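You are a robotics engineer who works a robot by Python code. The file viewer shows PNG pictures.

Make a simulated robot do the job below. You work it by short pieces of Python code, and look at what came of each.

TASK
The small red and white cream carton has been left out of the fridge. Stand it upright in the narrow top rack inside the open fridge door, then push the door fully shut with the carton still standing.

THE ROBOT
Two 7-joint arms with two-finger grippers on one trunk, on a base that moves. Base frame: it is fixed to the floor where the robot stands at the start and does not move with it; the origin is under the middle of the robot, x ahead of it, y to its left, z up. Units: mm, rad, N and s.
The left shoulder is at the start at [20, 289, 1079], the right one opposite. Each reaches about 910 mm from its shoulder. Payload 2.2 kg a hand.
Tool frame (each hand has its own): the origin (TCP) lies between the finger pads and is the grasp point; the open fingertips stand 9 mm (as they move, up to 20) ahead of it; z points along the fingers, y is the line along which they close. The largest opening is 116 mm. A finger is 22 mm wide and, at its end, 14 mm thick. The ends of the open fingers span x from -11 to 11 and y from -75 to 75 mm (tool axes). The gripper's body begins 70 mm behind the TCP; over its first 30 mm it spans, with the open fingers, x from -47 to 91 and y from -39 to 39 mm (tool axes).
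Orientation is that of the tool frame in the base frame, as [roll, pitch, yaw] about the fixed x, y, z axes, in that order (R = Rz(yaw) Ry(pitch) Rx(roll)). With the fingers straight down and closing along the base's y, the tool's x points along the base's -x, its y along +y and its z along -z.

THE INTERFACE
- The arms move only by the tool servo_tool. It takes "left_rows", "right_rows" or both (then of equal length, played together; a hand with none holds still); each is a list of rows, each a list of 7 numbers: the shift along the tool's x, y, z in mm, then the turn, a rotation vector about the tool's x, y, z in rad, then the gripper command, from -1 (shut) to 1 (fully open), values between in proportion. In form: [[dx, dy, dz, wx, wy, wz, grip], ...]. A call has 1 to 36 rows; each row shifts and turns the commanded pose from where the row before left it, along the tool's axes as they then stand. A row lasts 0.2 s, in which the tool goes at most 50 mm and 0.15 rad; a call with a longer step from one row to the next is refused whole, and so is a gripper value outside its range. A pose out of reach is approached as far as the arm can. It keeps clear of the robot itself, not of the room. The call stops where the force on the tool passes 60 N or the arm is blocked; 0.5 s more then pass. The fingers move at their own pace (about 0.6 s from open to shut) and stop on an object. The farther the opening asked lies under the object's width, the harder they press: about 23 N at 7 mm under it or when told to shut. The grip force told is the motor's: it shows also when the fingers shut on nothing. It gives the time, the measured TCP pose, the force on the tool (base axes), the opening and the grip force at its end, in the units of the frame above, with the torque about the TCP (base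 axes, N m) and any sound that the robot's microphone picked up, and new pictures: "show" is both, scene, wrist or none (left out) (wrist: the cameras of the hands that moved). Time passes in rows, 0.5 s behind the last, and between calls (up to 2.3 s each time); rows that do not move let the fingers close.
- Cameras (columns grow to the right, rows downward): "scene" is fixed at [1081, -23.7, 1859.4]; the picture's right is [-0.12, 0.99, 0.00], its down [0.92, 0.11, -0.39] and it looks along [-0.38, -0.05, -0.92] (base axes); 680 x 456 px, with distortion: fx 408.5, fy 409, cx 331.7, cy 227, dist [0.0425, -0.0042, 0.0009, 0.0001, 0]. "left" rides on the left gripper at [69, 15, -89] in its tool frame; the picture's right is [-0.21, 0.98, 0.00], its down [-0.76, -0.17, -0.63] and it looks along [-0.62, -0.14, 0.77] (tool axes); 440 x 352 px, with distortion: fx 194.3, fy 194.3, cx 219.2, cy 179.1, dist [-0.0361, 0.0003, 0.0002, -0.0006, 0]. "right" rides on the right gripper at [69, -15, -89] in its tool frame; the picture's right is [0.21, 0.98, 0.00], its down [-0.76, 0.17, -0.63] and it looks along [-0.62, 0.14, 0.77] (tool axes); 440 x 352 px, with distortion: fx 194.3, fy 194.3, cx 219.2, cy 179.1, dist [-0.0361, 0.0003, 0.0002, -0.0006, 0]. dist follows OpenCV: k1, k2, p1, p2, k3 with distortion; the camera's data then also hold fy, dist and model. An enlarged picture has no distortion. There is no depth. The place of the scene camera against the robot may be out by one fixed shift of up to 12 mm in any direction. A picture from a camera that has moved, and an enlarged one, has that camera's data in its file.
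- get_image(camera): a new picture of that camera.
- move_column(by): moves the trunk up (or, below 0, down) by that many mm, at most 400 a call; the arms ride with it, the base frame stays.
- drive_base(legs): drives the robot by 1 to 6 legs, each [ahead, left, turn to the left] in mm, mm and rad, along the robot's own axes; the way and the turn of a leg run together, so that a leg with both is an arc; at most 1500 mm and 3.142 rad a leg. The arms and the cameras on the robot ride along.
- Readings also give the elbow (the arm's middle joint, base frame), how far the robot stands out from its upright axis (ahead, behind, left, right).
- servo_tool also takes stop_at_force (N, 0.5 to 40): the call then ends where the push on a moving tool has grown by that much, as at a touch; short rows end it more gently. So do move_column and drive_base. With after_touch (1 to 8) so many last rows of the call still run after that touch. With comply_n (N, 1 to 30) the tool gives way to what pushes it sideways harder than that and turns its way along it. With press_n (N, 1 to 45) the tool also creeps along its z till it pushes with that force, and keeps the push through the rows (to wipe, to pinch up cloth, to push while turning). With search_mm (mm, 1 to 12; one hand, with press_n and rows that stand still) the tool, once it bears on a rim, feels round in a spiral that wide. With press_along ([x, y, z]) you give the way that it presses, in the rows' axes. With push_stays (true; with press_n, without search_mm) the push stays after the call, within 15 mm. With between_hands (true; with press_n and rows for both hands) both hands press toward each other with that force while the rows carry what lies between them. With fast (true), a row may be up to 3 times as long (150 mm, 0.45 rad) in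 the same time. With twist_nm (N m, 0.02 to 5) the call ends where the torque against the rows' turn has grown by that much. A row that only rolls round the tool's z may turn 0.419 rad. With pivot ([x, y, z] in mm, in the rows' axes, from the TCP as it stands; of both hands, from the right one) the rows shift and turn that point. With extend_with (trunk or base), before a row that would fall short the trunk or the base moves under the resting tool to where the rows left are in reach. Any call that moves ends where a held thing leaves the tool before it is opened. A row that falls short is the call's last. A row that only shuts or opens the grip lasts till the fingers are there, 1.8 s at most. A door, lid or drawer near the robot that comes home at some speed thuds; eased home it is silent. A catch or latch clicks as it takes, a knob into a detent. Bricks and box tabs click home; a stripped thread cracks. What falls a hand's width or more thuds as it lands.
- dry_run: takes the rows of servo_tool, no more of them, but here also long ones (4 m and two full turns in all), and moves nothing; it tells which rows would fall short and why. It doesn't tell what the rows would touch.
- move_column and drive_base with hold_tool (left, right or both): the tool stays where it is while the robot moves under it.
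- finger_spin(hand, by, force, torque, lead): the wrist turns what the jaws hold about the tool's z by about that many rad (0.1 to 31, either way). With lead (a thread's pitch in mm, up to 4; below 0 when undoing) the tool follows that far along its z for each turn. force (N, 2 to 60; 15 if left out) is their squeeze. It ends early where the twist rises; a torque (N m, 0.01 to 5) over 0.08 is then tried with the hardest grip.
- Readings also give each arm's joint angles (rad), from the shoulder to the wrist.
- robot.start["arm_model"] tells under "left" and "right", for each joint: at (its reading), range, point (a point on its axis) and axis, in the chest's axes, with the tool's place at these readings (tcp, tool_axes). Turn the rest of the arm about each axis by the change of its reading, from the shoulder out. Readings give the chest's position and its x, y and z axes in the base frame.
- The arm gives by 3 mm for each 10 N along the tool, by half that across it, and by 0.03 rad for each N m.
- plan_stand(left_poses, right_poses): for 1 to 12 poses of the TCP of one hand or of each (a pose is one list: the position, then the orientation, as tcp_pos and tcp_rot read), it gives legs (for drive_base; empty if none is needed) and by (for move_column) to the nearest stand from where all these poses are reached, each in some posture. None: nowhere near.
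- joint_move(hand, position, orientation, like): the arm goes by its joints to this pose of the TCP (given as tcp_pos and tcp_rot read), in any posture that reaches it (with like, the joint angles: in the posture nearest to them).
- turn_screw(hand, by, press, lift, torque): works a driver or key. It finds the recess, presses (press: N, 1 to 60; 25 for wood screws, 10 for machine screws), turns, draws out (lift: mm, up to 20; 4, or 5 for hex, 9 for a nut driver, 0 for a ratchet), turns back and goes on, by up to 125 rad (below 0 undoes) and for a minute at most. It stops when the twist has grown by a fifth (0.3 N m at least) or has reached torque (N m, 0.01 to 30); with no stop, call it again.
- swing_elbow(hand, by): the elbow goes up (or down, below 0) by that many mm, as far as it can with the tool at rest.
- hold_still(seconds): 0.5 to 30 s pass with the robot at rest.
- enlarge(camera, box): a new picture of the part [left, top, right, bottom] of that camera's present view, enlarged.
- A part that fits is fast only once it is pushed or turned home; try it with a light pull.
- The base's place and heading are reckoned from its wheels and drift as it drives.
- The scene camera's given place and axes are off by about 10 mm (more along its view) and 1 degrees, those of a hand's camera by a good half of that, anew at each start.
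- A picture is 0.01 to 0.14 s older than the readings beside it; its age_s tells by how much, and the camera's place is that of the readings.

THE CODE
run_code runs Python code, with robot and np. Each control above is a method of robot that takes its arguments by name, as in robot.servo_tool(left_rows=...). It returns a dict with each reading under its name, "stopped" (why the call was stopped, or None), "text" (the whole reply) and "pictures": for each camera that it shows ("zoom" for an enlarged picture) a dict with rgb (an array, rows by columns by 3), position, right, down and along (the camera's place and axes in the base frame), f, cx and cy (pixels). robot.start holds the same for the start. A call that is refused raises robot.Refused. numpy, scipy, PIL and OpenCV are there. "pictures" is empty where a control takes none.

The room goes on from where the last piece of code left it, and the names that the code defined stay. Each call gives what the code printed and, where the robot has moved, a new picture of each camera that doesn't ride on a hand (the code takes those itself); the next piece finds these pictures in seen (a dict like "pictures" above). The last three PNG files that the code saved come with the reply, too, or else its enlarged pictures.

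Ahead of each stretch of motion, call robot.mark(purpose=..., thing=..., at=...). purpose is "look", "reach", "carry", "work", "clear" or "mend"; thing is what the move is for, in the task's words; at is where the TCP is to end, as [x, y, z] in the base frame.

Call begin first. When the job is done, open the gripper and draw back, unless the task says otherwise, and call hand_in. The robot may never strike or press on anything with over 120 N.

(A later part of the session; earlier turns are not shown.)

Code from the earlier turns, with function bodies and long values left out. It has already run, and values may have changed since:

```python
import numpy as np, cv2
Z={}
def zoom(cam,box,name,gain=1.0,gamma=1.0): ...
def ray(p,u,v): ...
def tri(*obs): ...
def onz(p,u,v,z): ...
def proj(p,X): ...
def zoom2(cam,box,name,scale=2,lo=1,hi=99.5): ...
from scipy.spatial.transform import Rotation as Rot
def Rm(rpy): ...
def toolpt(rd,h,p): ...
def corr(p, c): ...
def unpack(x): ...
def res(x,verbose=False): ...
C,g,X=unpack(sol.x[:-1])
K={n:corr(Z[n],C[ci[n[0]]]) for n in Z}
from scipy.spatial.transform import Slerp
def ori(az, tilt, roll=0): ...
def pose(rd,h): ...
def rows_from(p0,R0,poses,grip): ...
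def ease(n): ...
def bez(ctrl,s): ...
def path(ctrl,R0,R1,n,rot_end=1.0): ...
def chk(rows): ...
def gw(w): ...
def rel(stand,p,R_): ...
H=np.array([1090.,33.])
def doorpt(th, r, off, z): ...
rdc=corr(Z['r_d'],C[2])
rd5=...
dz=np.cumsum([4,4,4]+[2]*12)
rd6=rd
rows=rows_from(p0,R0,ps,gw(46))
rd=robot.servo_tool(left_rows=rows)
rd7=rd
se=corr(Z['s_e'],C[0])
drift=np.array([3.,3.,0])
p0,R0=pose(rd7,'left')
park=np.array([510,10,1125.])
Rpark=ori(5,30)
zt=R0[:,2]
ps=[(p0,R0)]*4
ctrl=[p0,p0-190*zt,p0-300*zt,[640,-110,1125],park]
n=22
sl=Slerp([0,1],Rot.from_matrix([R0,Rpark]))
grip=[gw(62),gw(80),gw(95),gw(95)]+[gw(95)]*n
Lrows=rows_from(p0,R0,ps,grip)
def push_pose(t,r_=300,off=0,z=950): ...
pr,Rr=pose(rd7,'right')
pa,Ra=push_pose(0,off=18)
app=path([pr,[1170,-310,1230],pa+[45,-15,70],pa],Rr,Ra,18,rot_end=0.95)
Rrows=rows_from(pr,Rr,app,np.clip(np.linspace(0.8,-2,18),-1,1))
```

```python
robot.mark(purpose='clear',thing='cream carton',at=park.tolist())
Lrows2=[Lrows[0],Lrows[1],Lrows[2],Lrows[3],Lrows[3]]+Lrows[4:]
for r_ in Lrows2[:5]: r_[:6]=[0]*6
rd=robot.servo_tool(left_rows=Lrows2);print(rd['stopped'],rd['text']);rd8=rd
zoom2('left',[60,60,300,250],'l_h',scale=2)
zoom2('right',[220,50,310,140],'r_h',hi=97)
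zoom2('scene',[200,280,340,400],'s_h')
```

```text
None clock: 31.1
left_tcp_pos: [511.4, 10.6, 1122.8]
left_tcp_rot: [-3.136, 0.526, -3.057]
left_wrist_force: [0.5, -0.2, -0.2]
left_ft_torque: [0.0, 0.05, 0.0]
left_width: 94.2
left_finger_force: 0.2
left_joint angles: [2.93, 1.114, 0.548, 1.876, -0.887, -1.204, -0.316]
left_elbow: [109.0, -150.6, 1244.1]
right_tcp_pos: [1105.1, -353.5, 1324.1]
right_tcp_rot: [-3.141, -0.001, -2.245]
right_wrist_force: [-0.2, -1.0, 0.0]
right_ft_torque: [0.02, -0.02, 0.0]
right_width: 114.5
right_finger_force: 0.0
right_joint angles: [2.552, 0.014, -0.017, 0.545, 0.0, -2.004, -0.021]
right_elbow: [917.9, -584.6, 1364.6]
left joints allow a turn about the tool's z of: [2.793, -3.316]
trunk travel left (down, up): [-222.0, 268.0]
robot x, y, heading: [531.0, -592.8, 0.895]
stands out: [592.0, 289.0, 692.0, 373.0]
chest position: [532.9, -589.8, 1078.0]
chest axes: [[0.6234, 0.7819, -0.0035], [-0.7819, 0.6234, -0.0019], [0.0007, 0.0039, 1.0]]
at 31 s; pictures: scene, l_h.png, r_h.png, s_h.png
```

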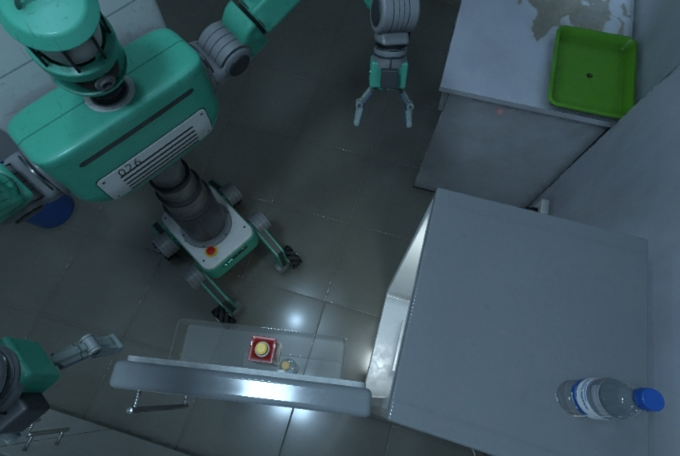

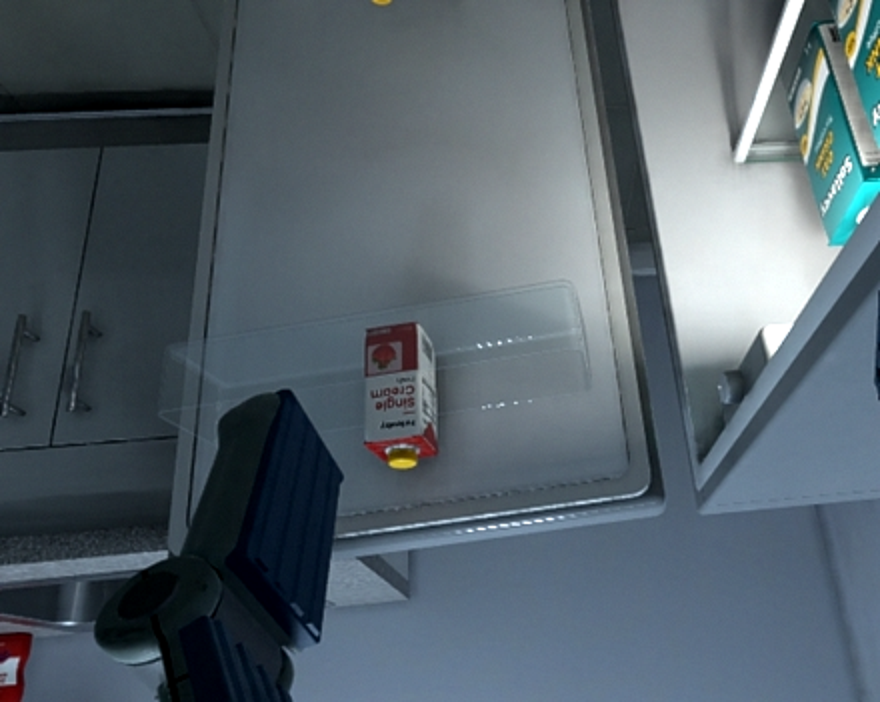

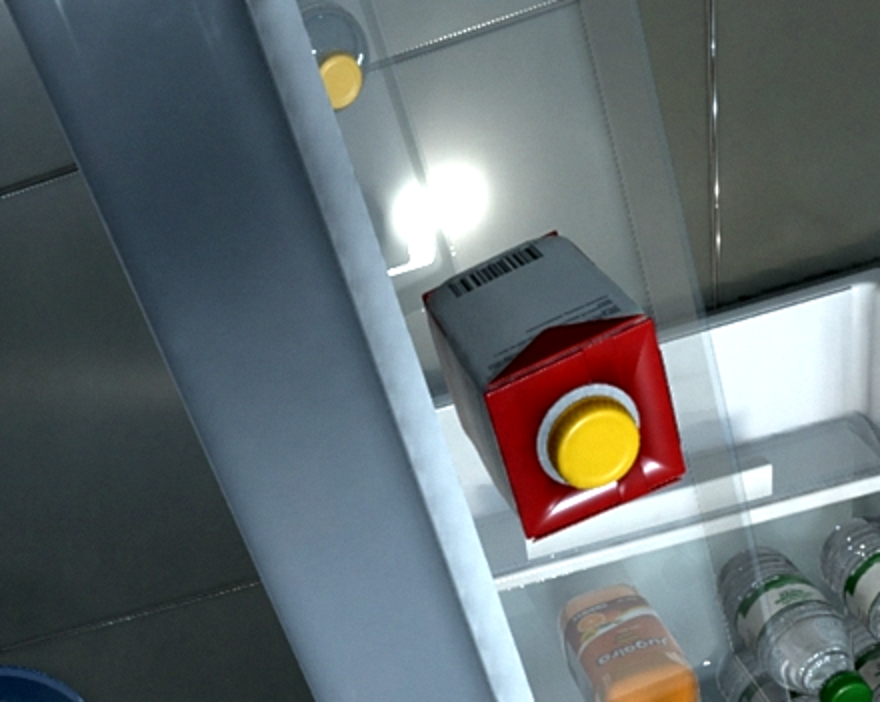

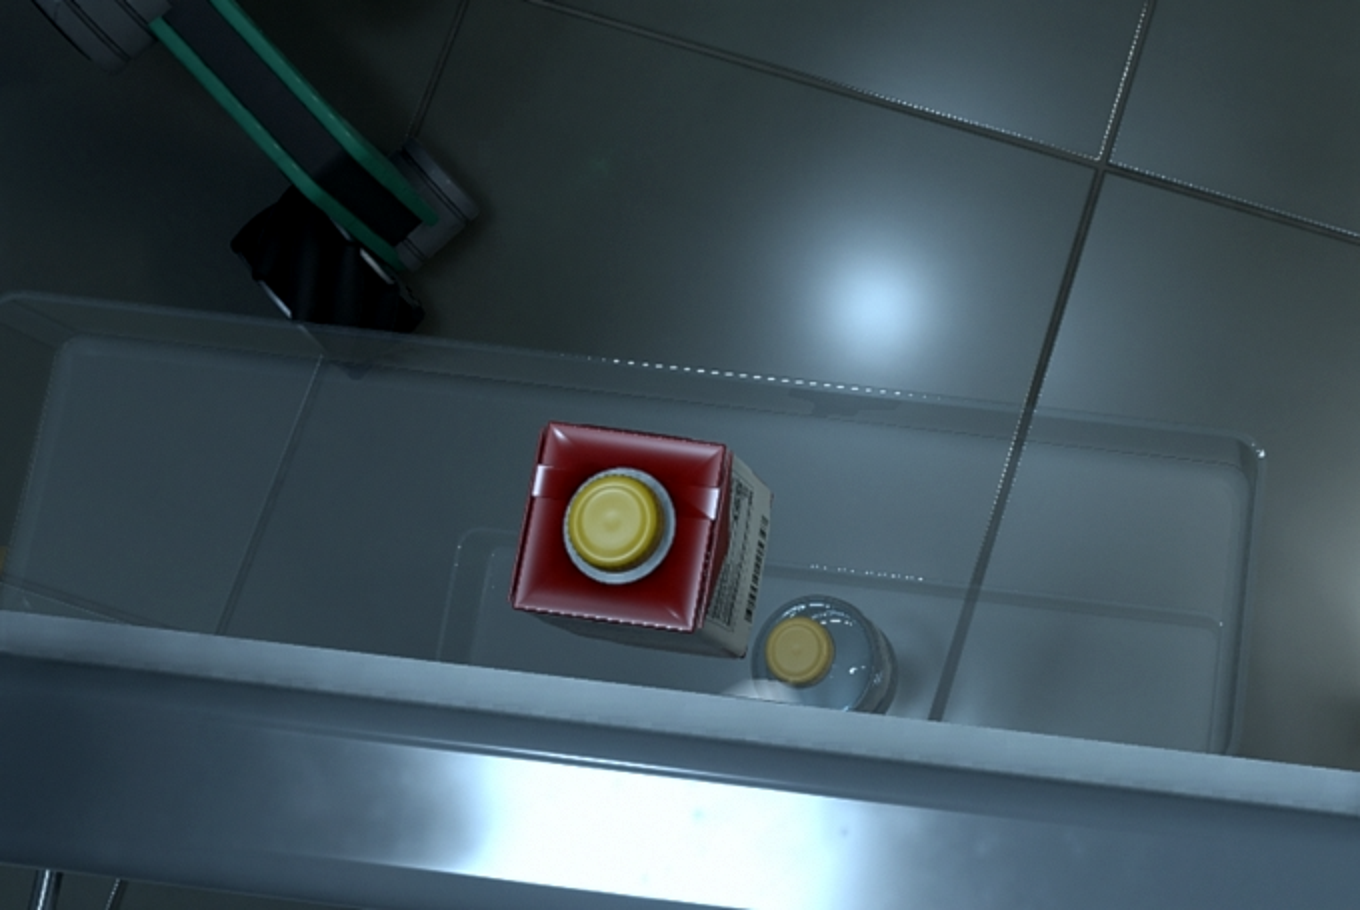

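```python
print('counter corner',onz(rdc,402,250,900))
pr,Rr=pose(rd8,'right')
pa,Ra=push_pose(0,r_=305,off=14)
app=path([pr,[1170,-310,1230],pa+[45,-15,70],pa],Rr,Ra,18,rot_end=0.95)
body=np.array([[x,y,z] for x in np.linspace(-47,95,8) for y in np.linspace(-45,45,5) for z in (-70,-100,-130)]+[[x,y,z] for x in(-11,11) for y in(-25,25) for z in (-50,-25)]+[[x,y,18] for x in(-11,11) for y in(-15,15)])
def clear(p,R_):
    W=p+body@R_.T-drift
    dd=np.linalg.norm(np.maximum(0,np.maximum(np.array([1047,-470,0])-W,W-np.array([1108,42,1000]))),axis=1).min()
    dh=np.linalg.norm(np.c_[W[:,:2]-[1149,-428],np.maximum(0,W[:,2]-975)],axis=1).min()-8
    return round(dd),round(dh)
print([clear(*a) for a in app[8:]],clear(*push_pose(0,305)))
Rrows=rows_from(pr,Rr,app,np.clip(np.linspace(0.8,-2.4,18),-1,1));print(chk(Rrows),pa)
t=robot.dry_run(right_rows=Rrows)['text'];print(t)
if t.startswith('every') and min(min(clear(*a)) for a in app)>4:
    robot.mark(purpose='reach',thing='fridge door',at=pa.tolist())
    rd=robot.servo_tool(right_rows=Rrows);print(rd['stopped'],rd['text']);rd9=rd
    zoom2('right',[0,0,440,352],'r_i',hi=99)
    zoom2('scene',[80,320,300,456],'s_i')
```

```text
counter corner [1319.537 -420.399  900.   ]
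[(118, 173), (87, 136), (61, 98), (43, 66), (29, 46), (24, 42), (19, 48), (14, 52), (10, 51), (7, 49)] (0, 39)
(18, np.float64(35.1), np.float64(0.135)) [1143.596 -271.755  954.243]
every row is in reach
None clock: 35.8
left_tcp_pos: [511.4, 10.6, 1122.9]
left_tcp_rot: [-3.136, 0.527, -3.057]
left_wrist_force: [0.9, -1.0, 0.2]
left_ft_torque: [-0.02, 0.02, -0.03]
left_width: 94.2
left_finger_force: 0.2
left_joint angles: [2.932, 1.117, 0.546, 1.876, -0.888, -1.206, -0.318]
left_elbow: [107.7, -150.7, 1242.0]
right_tcp_pos: [1141.9, -272.9, 956.2]
right_tcp_rot: [3.137, 0.785, -0.791]
right_wrist_force: [-0.3, 0.3, -0.6]
right_ft_torque: [0.02, -0.02, -0.04]
right_width: 0.0
right_finger_force: 17.2
right_joint angles: [2.117, 0.602, 0.571, 1.237, -0.003, -1.033, -1.614]
right_elbow: [1097.6, -662.4, 1219.1]
right joints allow a turn about the tool's z of: [5.236, -1.745]
trunk travel left (down, up): [-222.0, 268.0]
robot x, y, heading: [531.1, -592.8, 0.895]
stands out: [664.0, 289.0, 691.0, 560.0]
chest position: [534.2, -590.6, 1078.6]
chest axes: [[0.6234, 0.7819, -0.0038], [-0.7819, 0.6234, -0.0008], [0.0017, 0.0035, 1.0]]
at 36 s; pictures: scene, r_i.png, s_i.png
```

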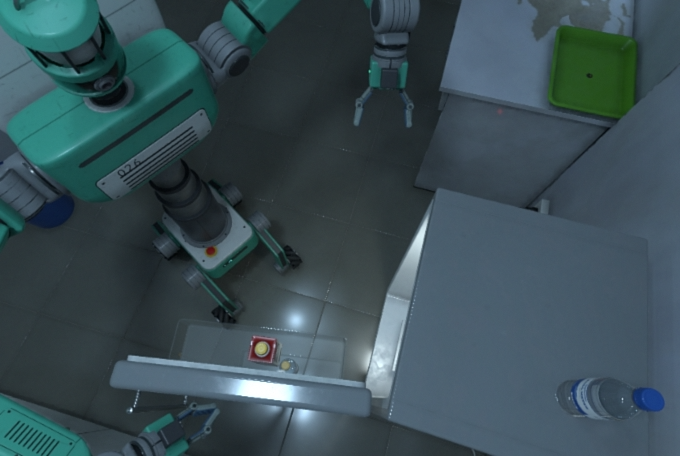

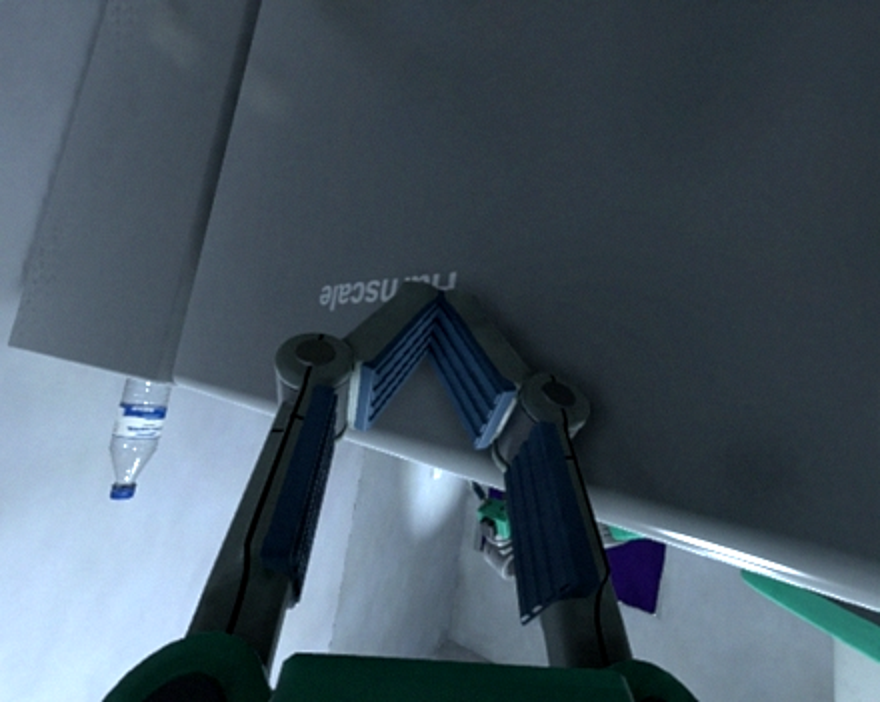

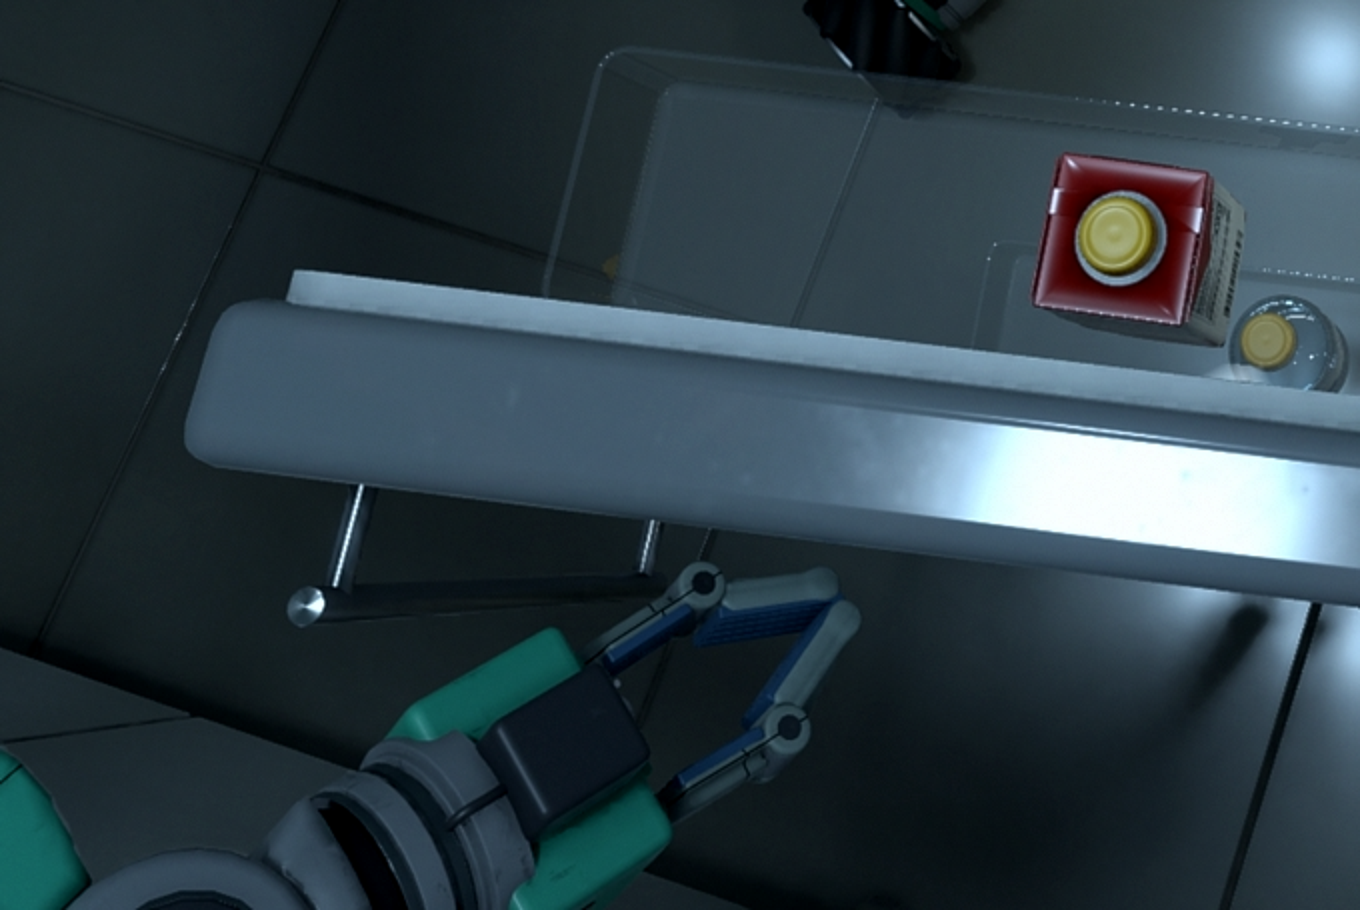

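```python
robot.mark(purpose='work',thing='fridge door',at=push_pose(100,305)[0].tolist())
pr,Rr=pose(rd9,'right')
n=36;v=np.minimum(1,np.minimum((np.arange(n)+1)/11,(n-np.arange(n))/7));ts=-2.6+np.cumsum(v)/v.sum()*(76+2.6)
ps=[push_pose(t,305) for t in ts]
rows=rows_from(pr,Rr,ps,-1);print(chk(rows))
t=robot.dry_run(right_rows=rows)['text'];print(t)
if t.startswith('every'):
    rd=robot.servo_tool(right_rows=rows);print(rd['stopped'],rd['text']);rd10=rd
    zoom2('left',[40,20,340,260],'l_j',scale=2)
    zoom2('scene',[270,170,470,440],'s_j')
```

```text
(36, np.float64(15.0), np.float64(0.021))
every row is in reach
None clock: 43.3
left_tcp_pos: [511.3, 10.9, 1122.7]
left_tcp_rot: [-3.136, 0.527, -3.057]
left_wrist_force: [-0.7, -0.7, 0.5]
left_ft_torque: [0.0, 0.02, -0.03]
left_width: 94.2
left_finger_force: 0.0
left_joint angles: [2.932, 1.112, 0.548, 1.876, -0.887, -1.204, -0.316]
left_elbow: [109.8, -152.8, 1246.0]
right_tcp_pos: [807.3, -77.6, 952.3]
right_tcp_rot: [-3.134, 1.116, -1.232]
right_wrist_force: [1.5, -0.9, -0.1]
right_ft_torque: [-0.01, 0.02, -0.03]
right_width: 0.0
right_finger_force: 17.3
right_joint angles: [1.943, 0.202, 1.014, 1.696, 0.269, 0.272, -1.361]
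right_elbow: [1022.1, -520.5, 1192.7]
right joints allow a turn about the tool's z of: [6.283, -3.142]
trunk travel left (down, up): [-222.0, 268.0]
robot x, y, heading: [531.0, -592.8, 0.895]
stands out: [596.0, 289.0, 692.0, 404.0]
chest position: [532.5, -588.8, 1078.6]
chest axes: [[0.6234, 0.7819, -0.0038], [-0.7819, 0.6234, -0.0025], [0.0004, 0.0045, 1.0]]
at 43 s; pictures: scene, l_j.png, s_j.png
```

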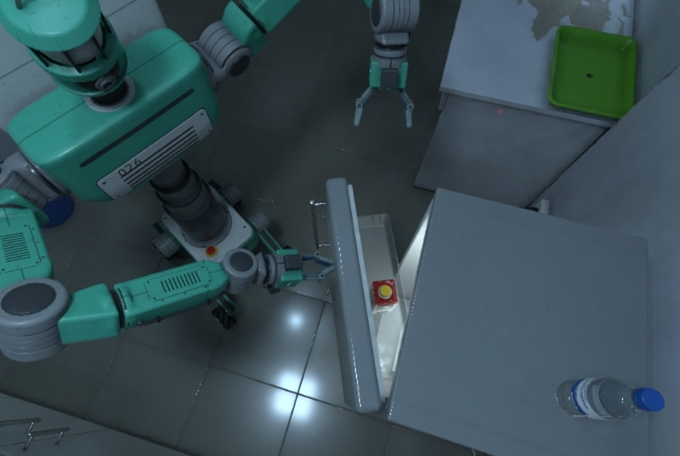

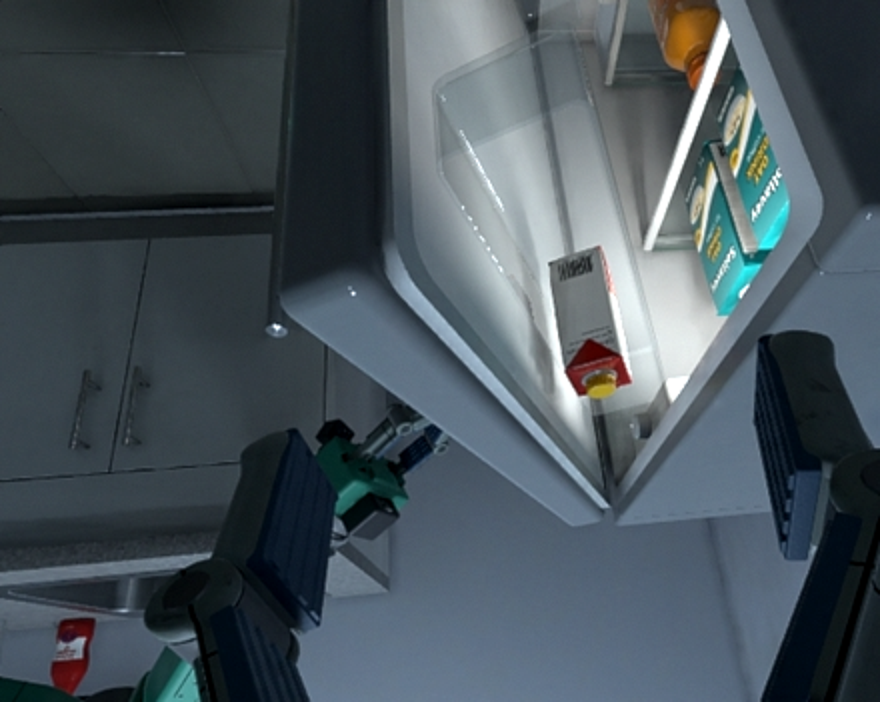

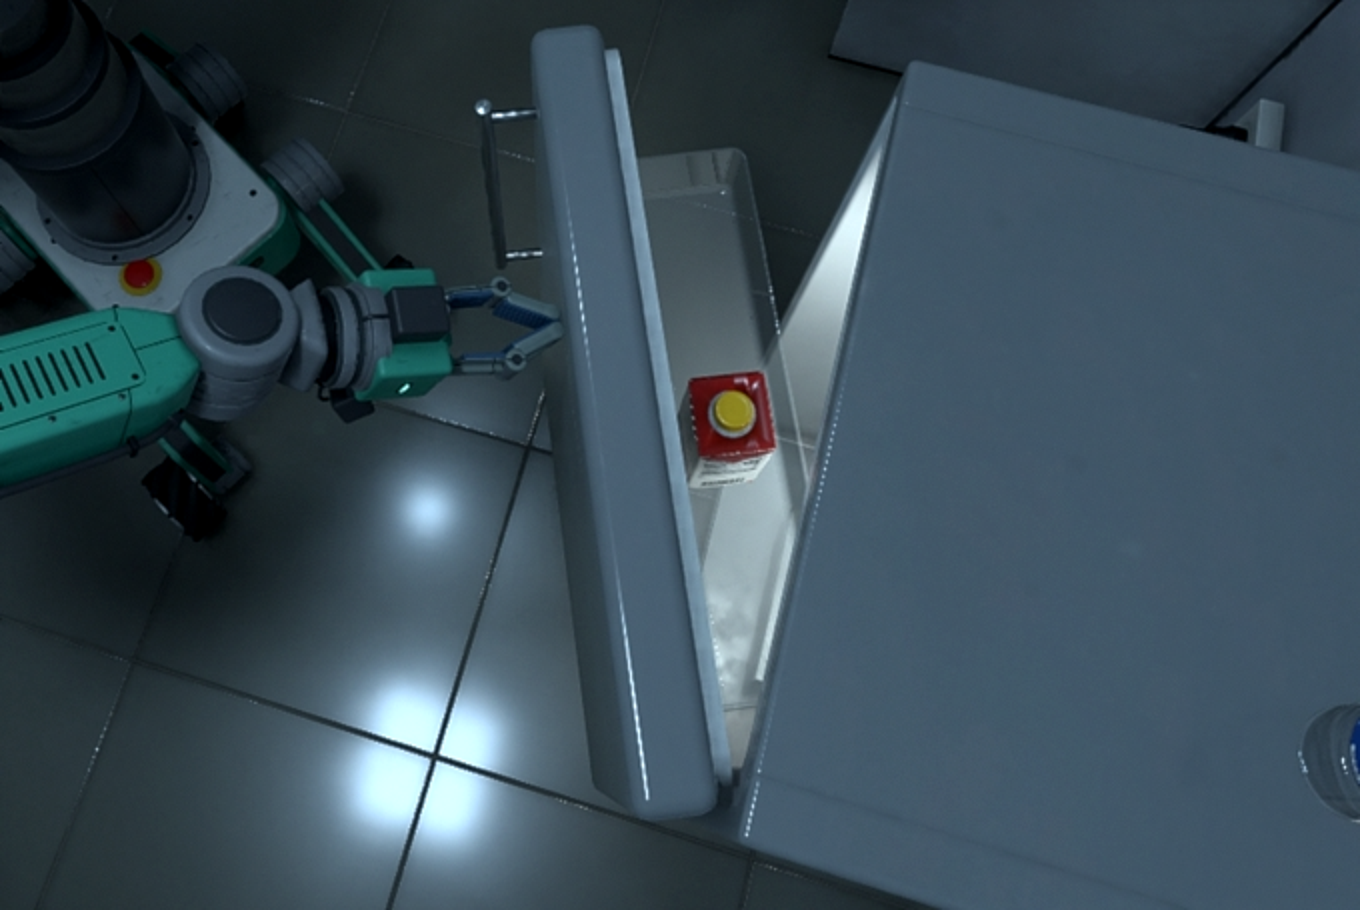

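```python
sj=corr(Z['s_j'],C[0]);a,b=onz(sj,619,50,985),onz(sj,731,770,985)
f0,f1=onz(sj,905,70,997),onz(sj,742,835,997)
ang=lambda a,b:np.degrees(np.arctan2(*(b-a)[[1,0]]))
print('door',ang(a,b),'fridge',ang(f0,f1))
W,e=tri((corr(Z['l_j'],C[1]),646,249),(K['r_fr'],292,419));print('shelf',W,e,'set back',(W-f1)[:2]@[0.168,0.986])
pr,Rr=pose(rd10,'right')
ts=np.r_[np.linspace(76,96,23)[1:],np.linspace(96,103,15)[1:]]
ps=[push_pose(t,305) for t in ts]
rows=rows_from(*push_pose(76,305),ps,-1);print(chk(rows))
t=robot.dry_run(right_rows=rows)['text'];print(t)
if t.startswith('every'):
    rd=robot.servo_tool(right_rows=rows,stop_at_force=12);print(rd['stopped'],rd['text']);rd11=rd
    zoom2('left',[140,0,400,260],'l_k',scale=2)
    zoom2('scene',[270,170,470,440],'s_k')
```

```text
door 13.268630680004526 fridge -9.495830869370327
shelf [1087.625  196.486  571.623] [2.2, 2.2] set back 116.41675253598092
(36, np.float64(4.9), np.float64(0.007))
every row is in reach
stopped in row 31 (right hand): the force on the tool changed by as much as was asked; the commanded pose now lies on the row's line, as far along as the tool got clock: 50.1
left_tcp_pos: [511.0, 10.4, 1123.0]
left_tcp_rot: [-3.136, 0.527, -3.057]
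left_wrist_force: [0.2, -0.3, -0.3]
left_ft_torque: [0.0, 0.02, 0.02]
left_width: 94.2
left_finger_force: 0.0
left_joint angles: [2.93, 1.112, 0.548, 1.876, -0.885, -1.203, -0.316]
left_elbow: [109.1, -149.9, 1244.6]
right_tcp_pos: [786.6, 41.5, 951.5]
right_tcp_rot: [-3.129, 1.227, -1.375]
right_wrist_force: [0.3, -6.7, 1.9]
right_ft_torque: [0.07, -0.02, -0.06]
right_width: 0.0
right_finger_force: 16.8
right_joint angles: [1.803, -0.091, 1.047, 1.225, 0.269, 0.297, -1.295]
right_elbow: [943.2, -443.9, 1142.7]
right joints allow a turn about the tool's z of: [4.189, -2.094]
trunk travel left (down, up): [-222.0, 268.0]
robot x, y, heading: [531.0, -592.7, 0.895]
stands out: [677.0, 289.0, 692.0, 348.0]
chest position: [532.0, -589.3, 1078.6]
chest axes: [[0.6234, 0.7819, -0.0031], [-0.7819, 0.6234, -0.0025], [0.0, 0.0039, 1.0]]
heard: click
stopped in row 31 (right hand): the force on the tool changed by as much as was asked; the commanded pose now lies on the row's line, as far along as the tool got
at 50 s; pictures: scene, l_k.png, s_k.png
```

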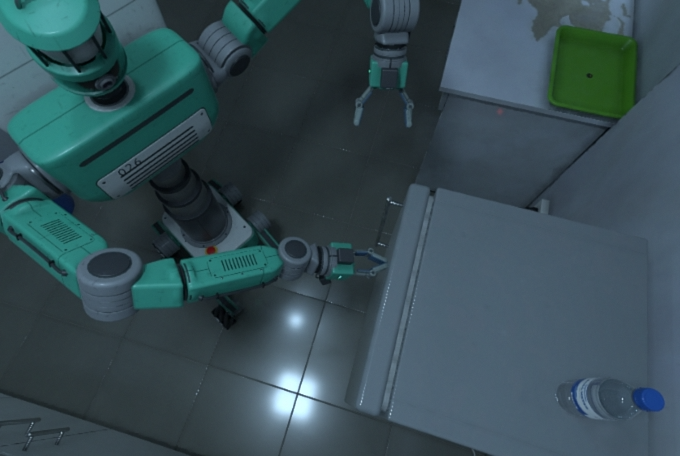

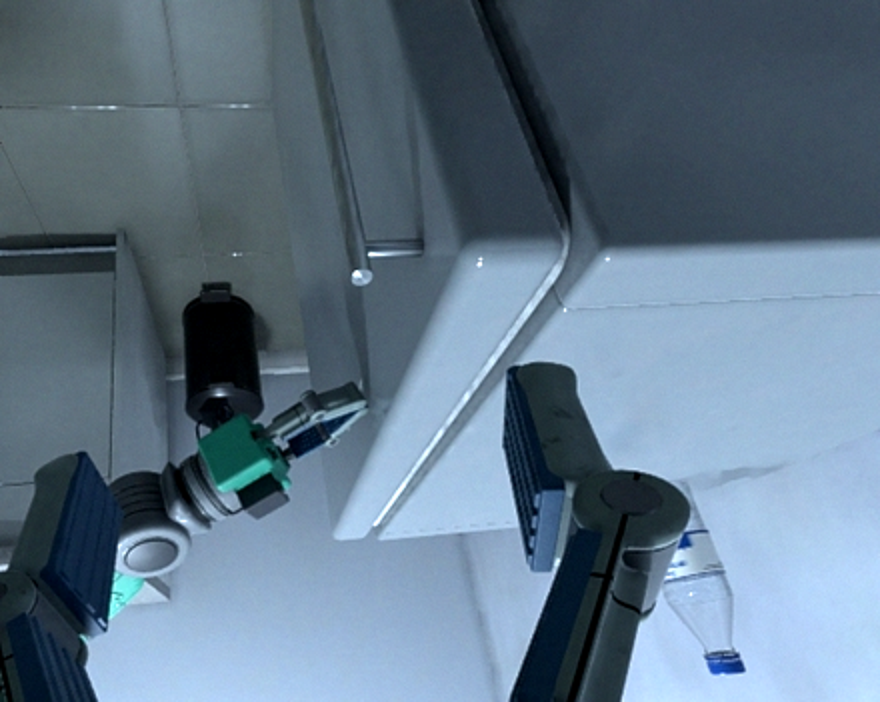

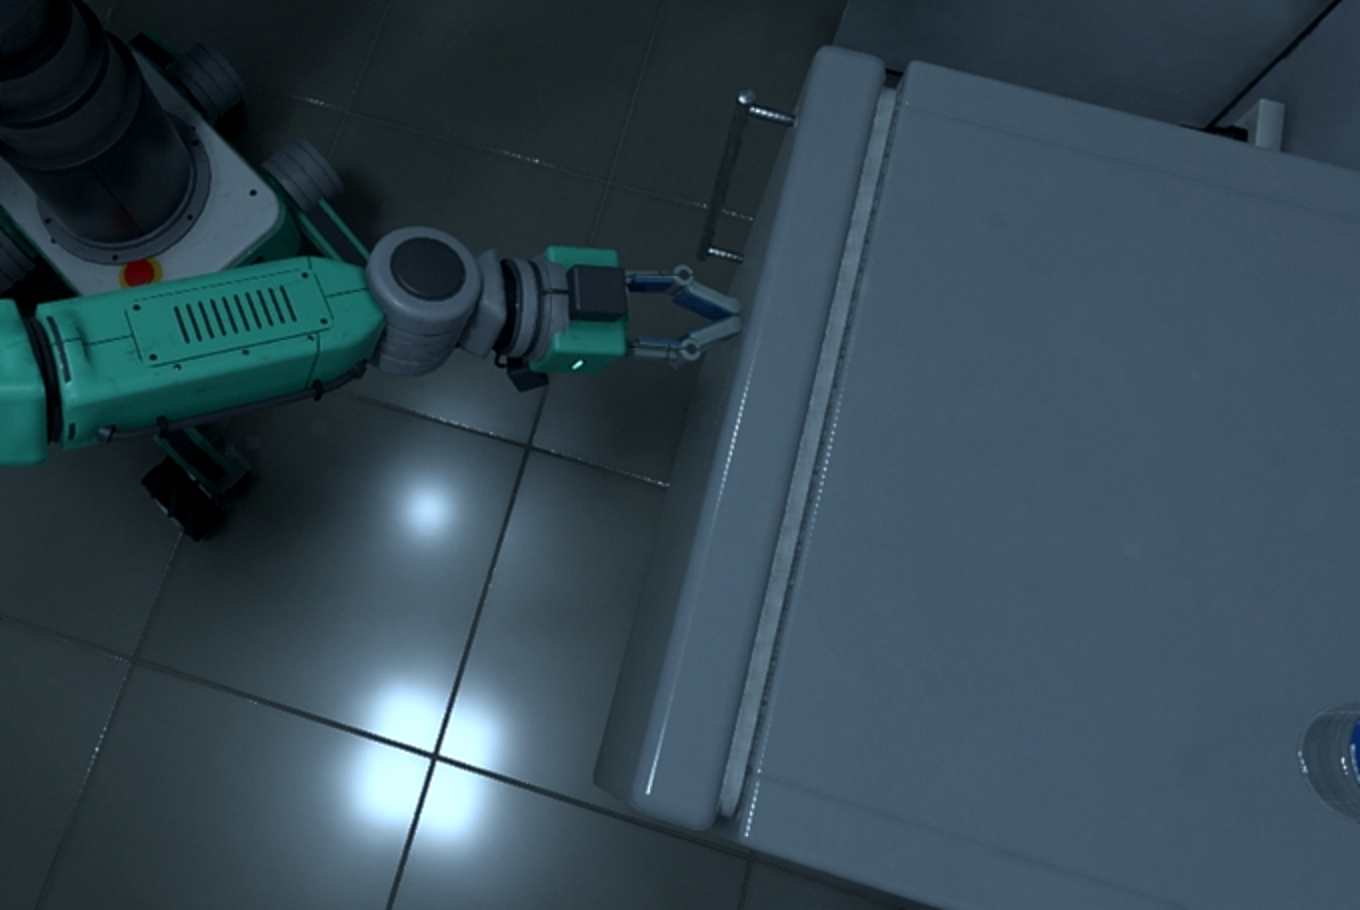

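```python
pr,Rr=pose(rd11,'right')
end=pr-170*Rr[:,2]+[0,0,20]
robot.mark(purpose='clear',thing='fridge door',at=end.tolist())
ps=path([pr,pr-90*Rr[:,2],end],Rr,Rr,9)
rows=rows_from(pr,Rr,ps,[-1,-1,-1,-0.6,-0.1,0.5,1,1,1]);print(chk(rows))
t=robot.dry_run(right_rows=rows)['text'];print(t)
if t.startswith('every'):
    rd=robot.servo_tool(right_rows=rows);print(rd['stopped'],rd['text']);rd12=rd
    zoom2('scene',[400,175,460,235],'s_m1')
    zoom2('scene',[350,365,410,425],'s_m2')
    zoom2('scene',[270,170,470,440],'s_m')
```

```text
(9, np.float64(28.1), np.float64(0.0))
every row is in reach
None clock: 52.3
left_tcp_pos: [511.2, 10.8, 1122.8]
left_tcp_rot: [-3.136, 0.527, -3.057]
left_wrist_force: [-1.1, 0.2, 0.6]
left_ft_torque: [0.0, 0.01, 0.0]
left_width: 94.2
left_finger_force: 0.0
left_joint angles: [2.93, 1.112, 0.548, 1.876, -0.885, -1.204, -0.316]
left_elbow: [109.1, -149.9, 1244.6]
right_tcp_pos: [815.5, -113.1, 1028.6]
right_tcp_rot: [-3.122, 1.225, -1.378]
right_wrist_force: [0.0, -0.1, 0.4]
right_ft_torque: [0.02, 0.04, 0.01]
right_width: 114.5
right_finger_force: 0.0
right_joint angles: [2.075, 0.297, 1.068, 1.913, 0.288, 0.525, -1.264]
right_elbow: [1031.6, -558.6, 1240.0]
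right joints allow a turn about the tool's z of: [5.934, -2.793]
trunk travel left (down, up): [-222.0, 268.0]
robot x, y, heading: [531.0, -592.8, 0.895]
stands out: [616.0, 289.0, 692.0, 436.0]
chest position: [532.3, -588.9, 1078.5]
chest axes: [[0.6234, 0.7819, -0.0036], [-0.7819, 0.6234, -0.0026], [0.0002, 0.0044, 1.0]]
at 52 s; pictures: scene, s_m1.png, s_m2.png, s_m.png
```

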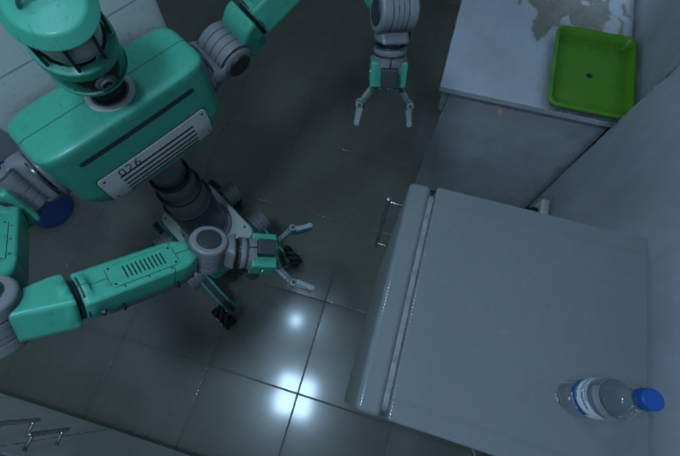

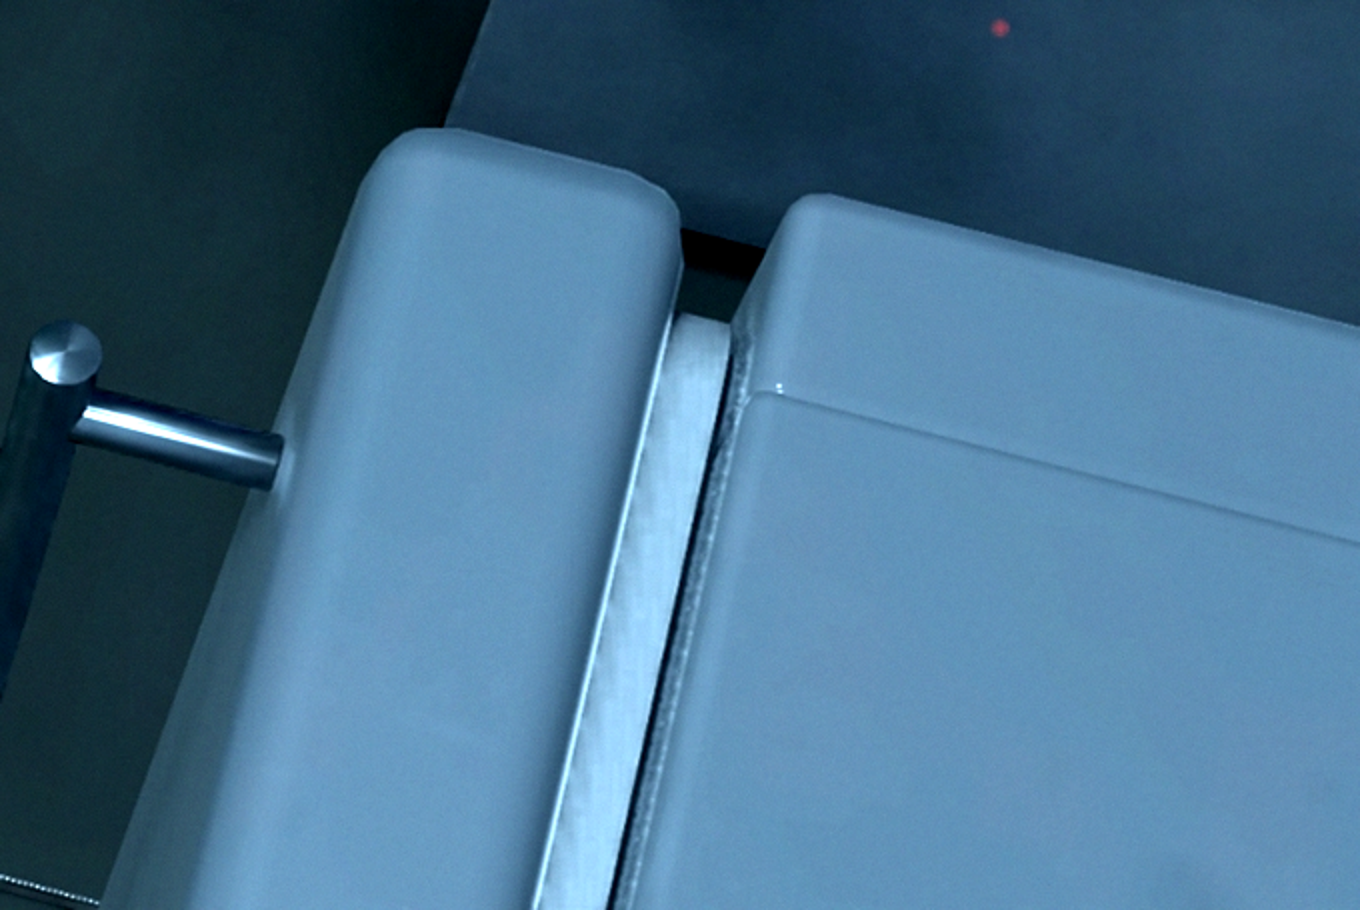

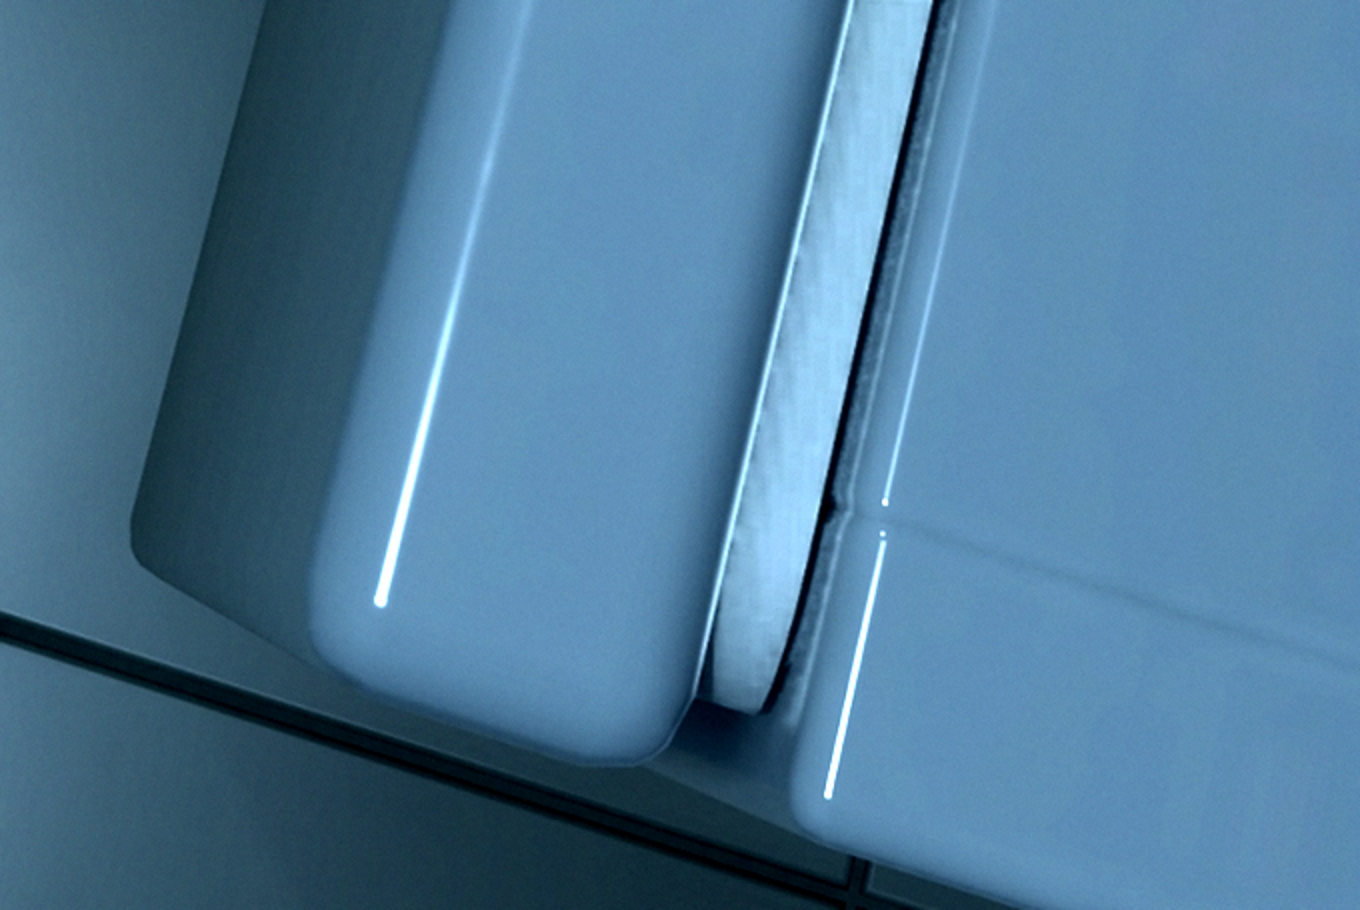

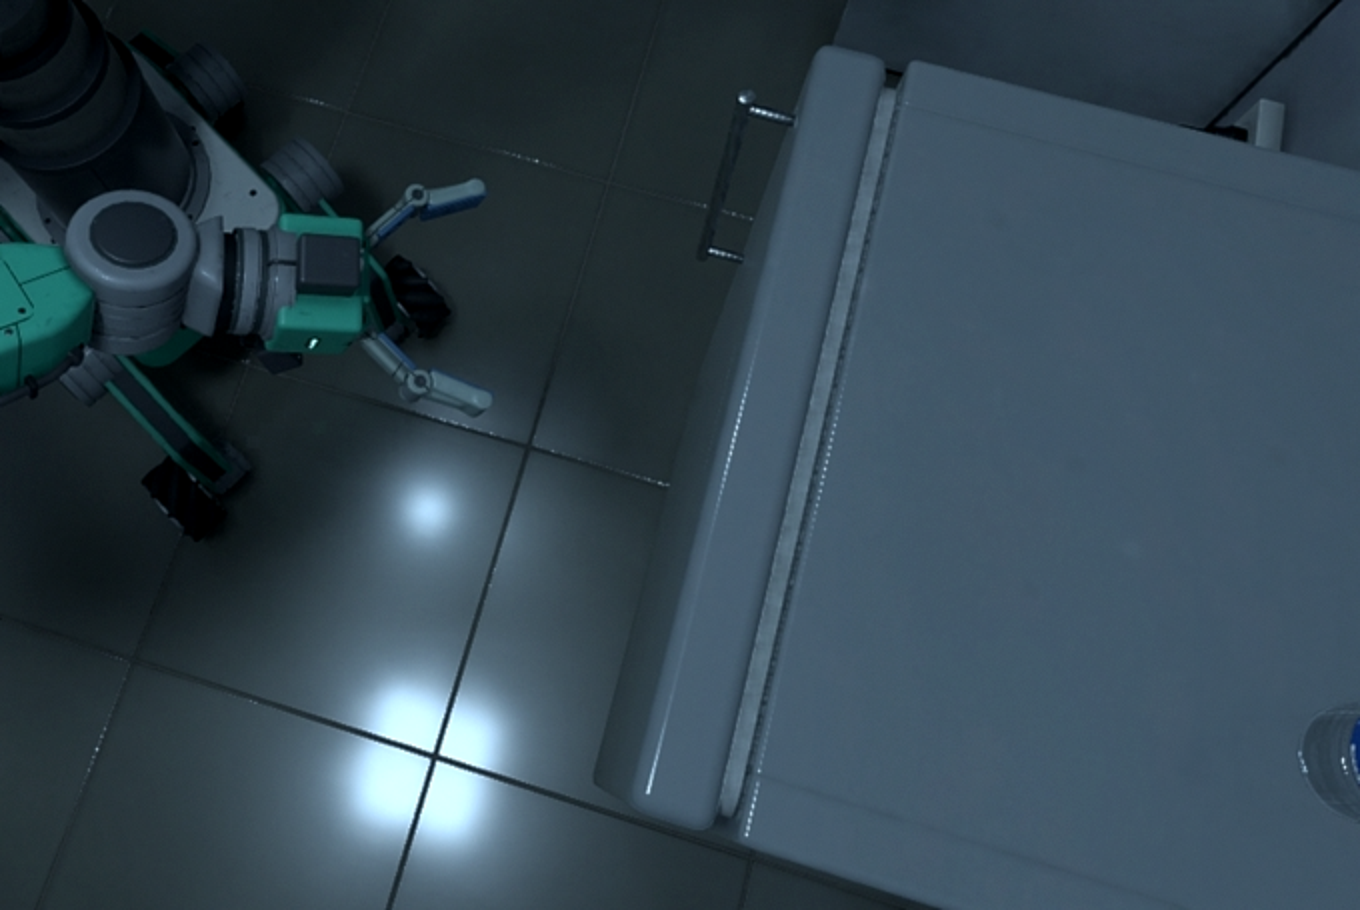

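Request:
hand_in()

```text
Handed in.
```

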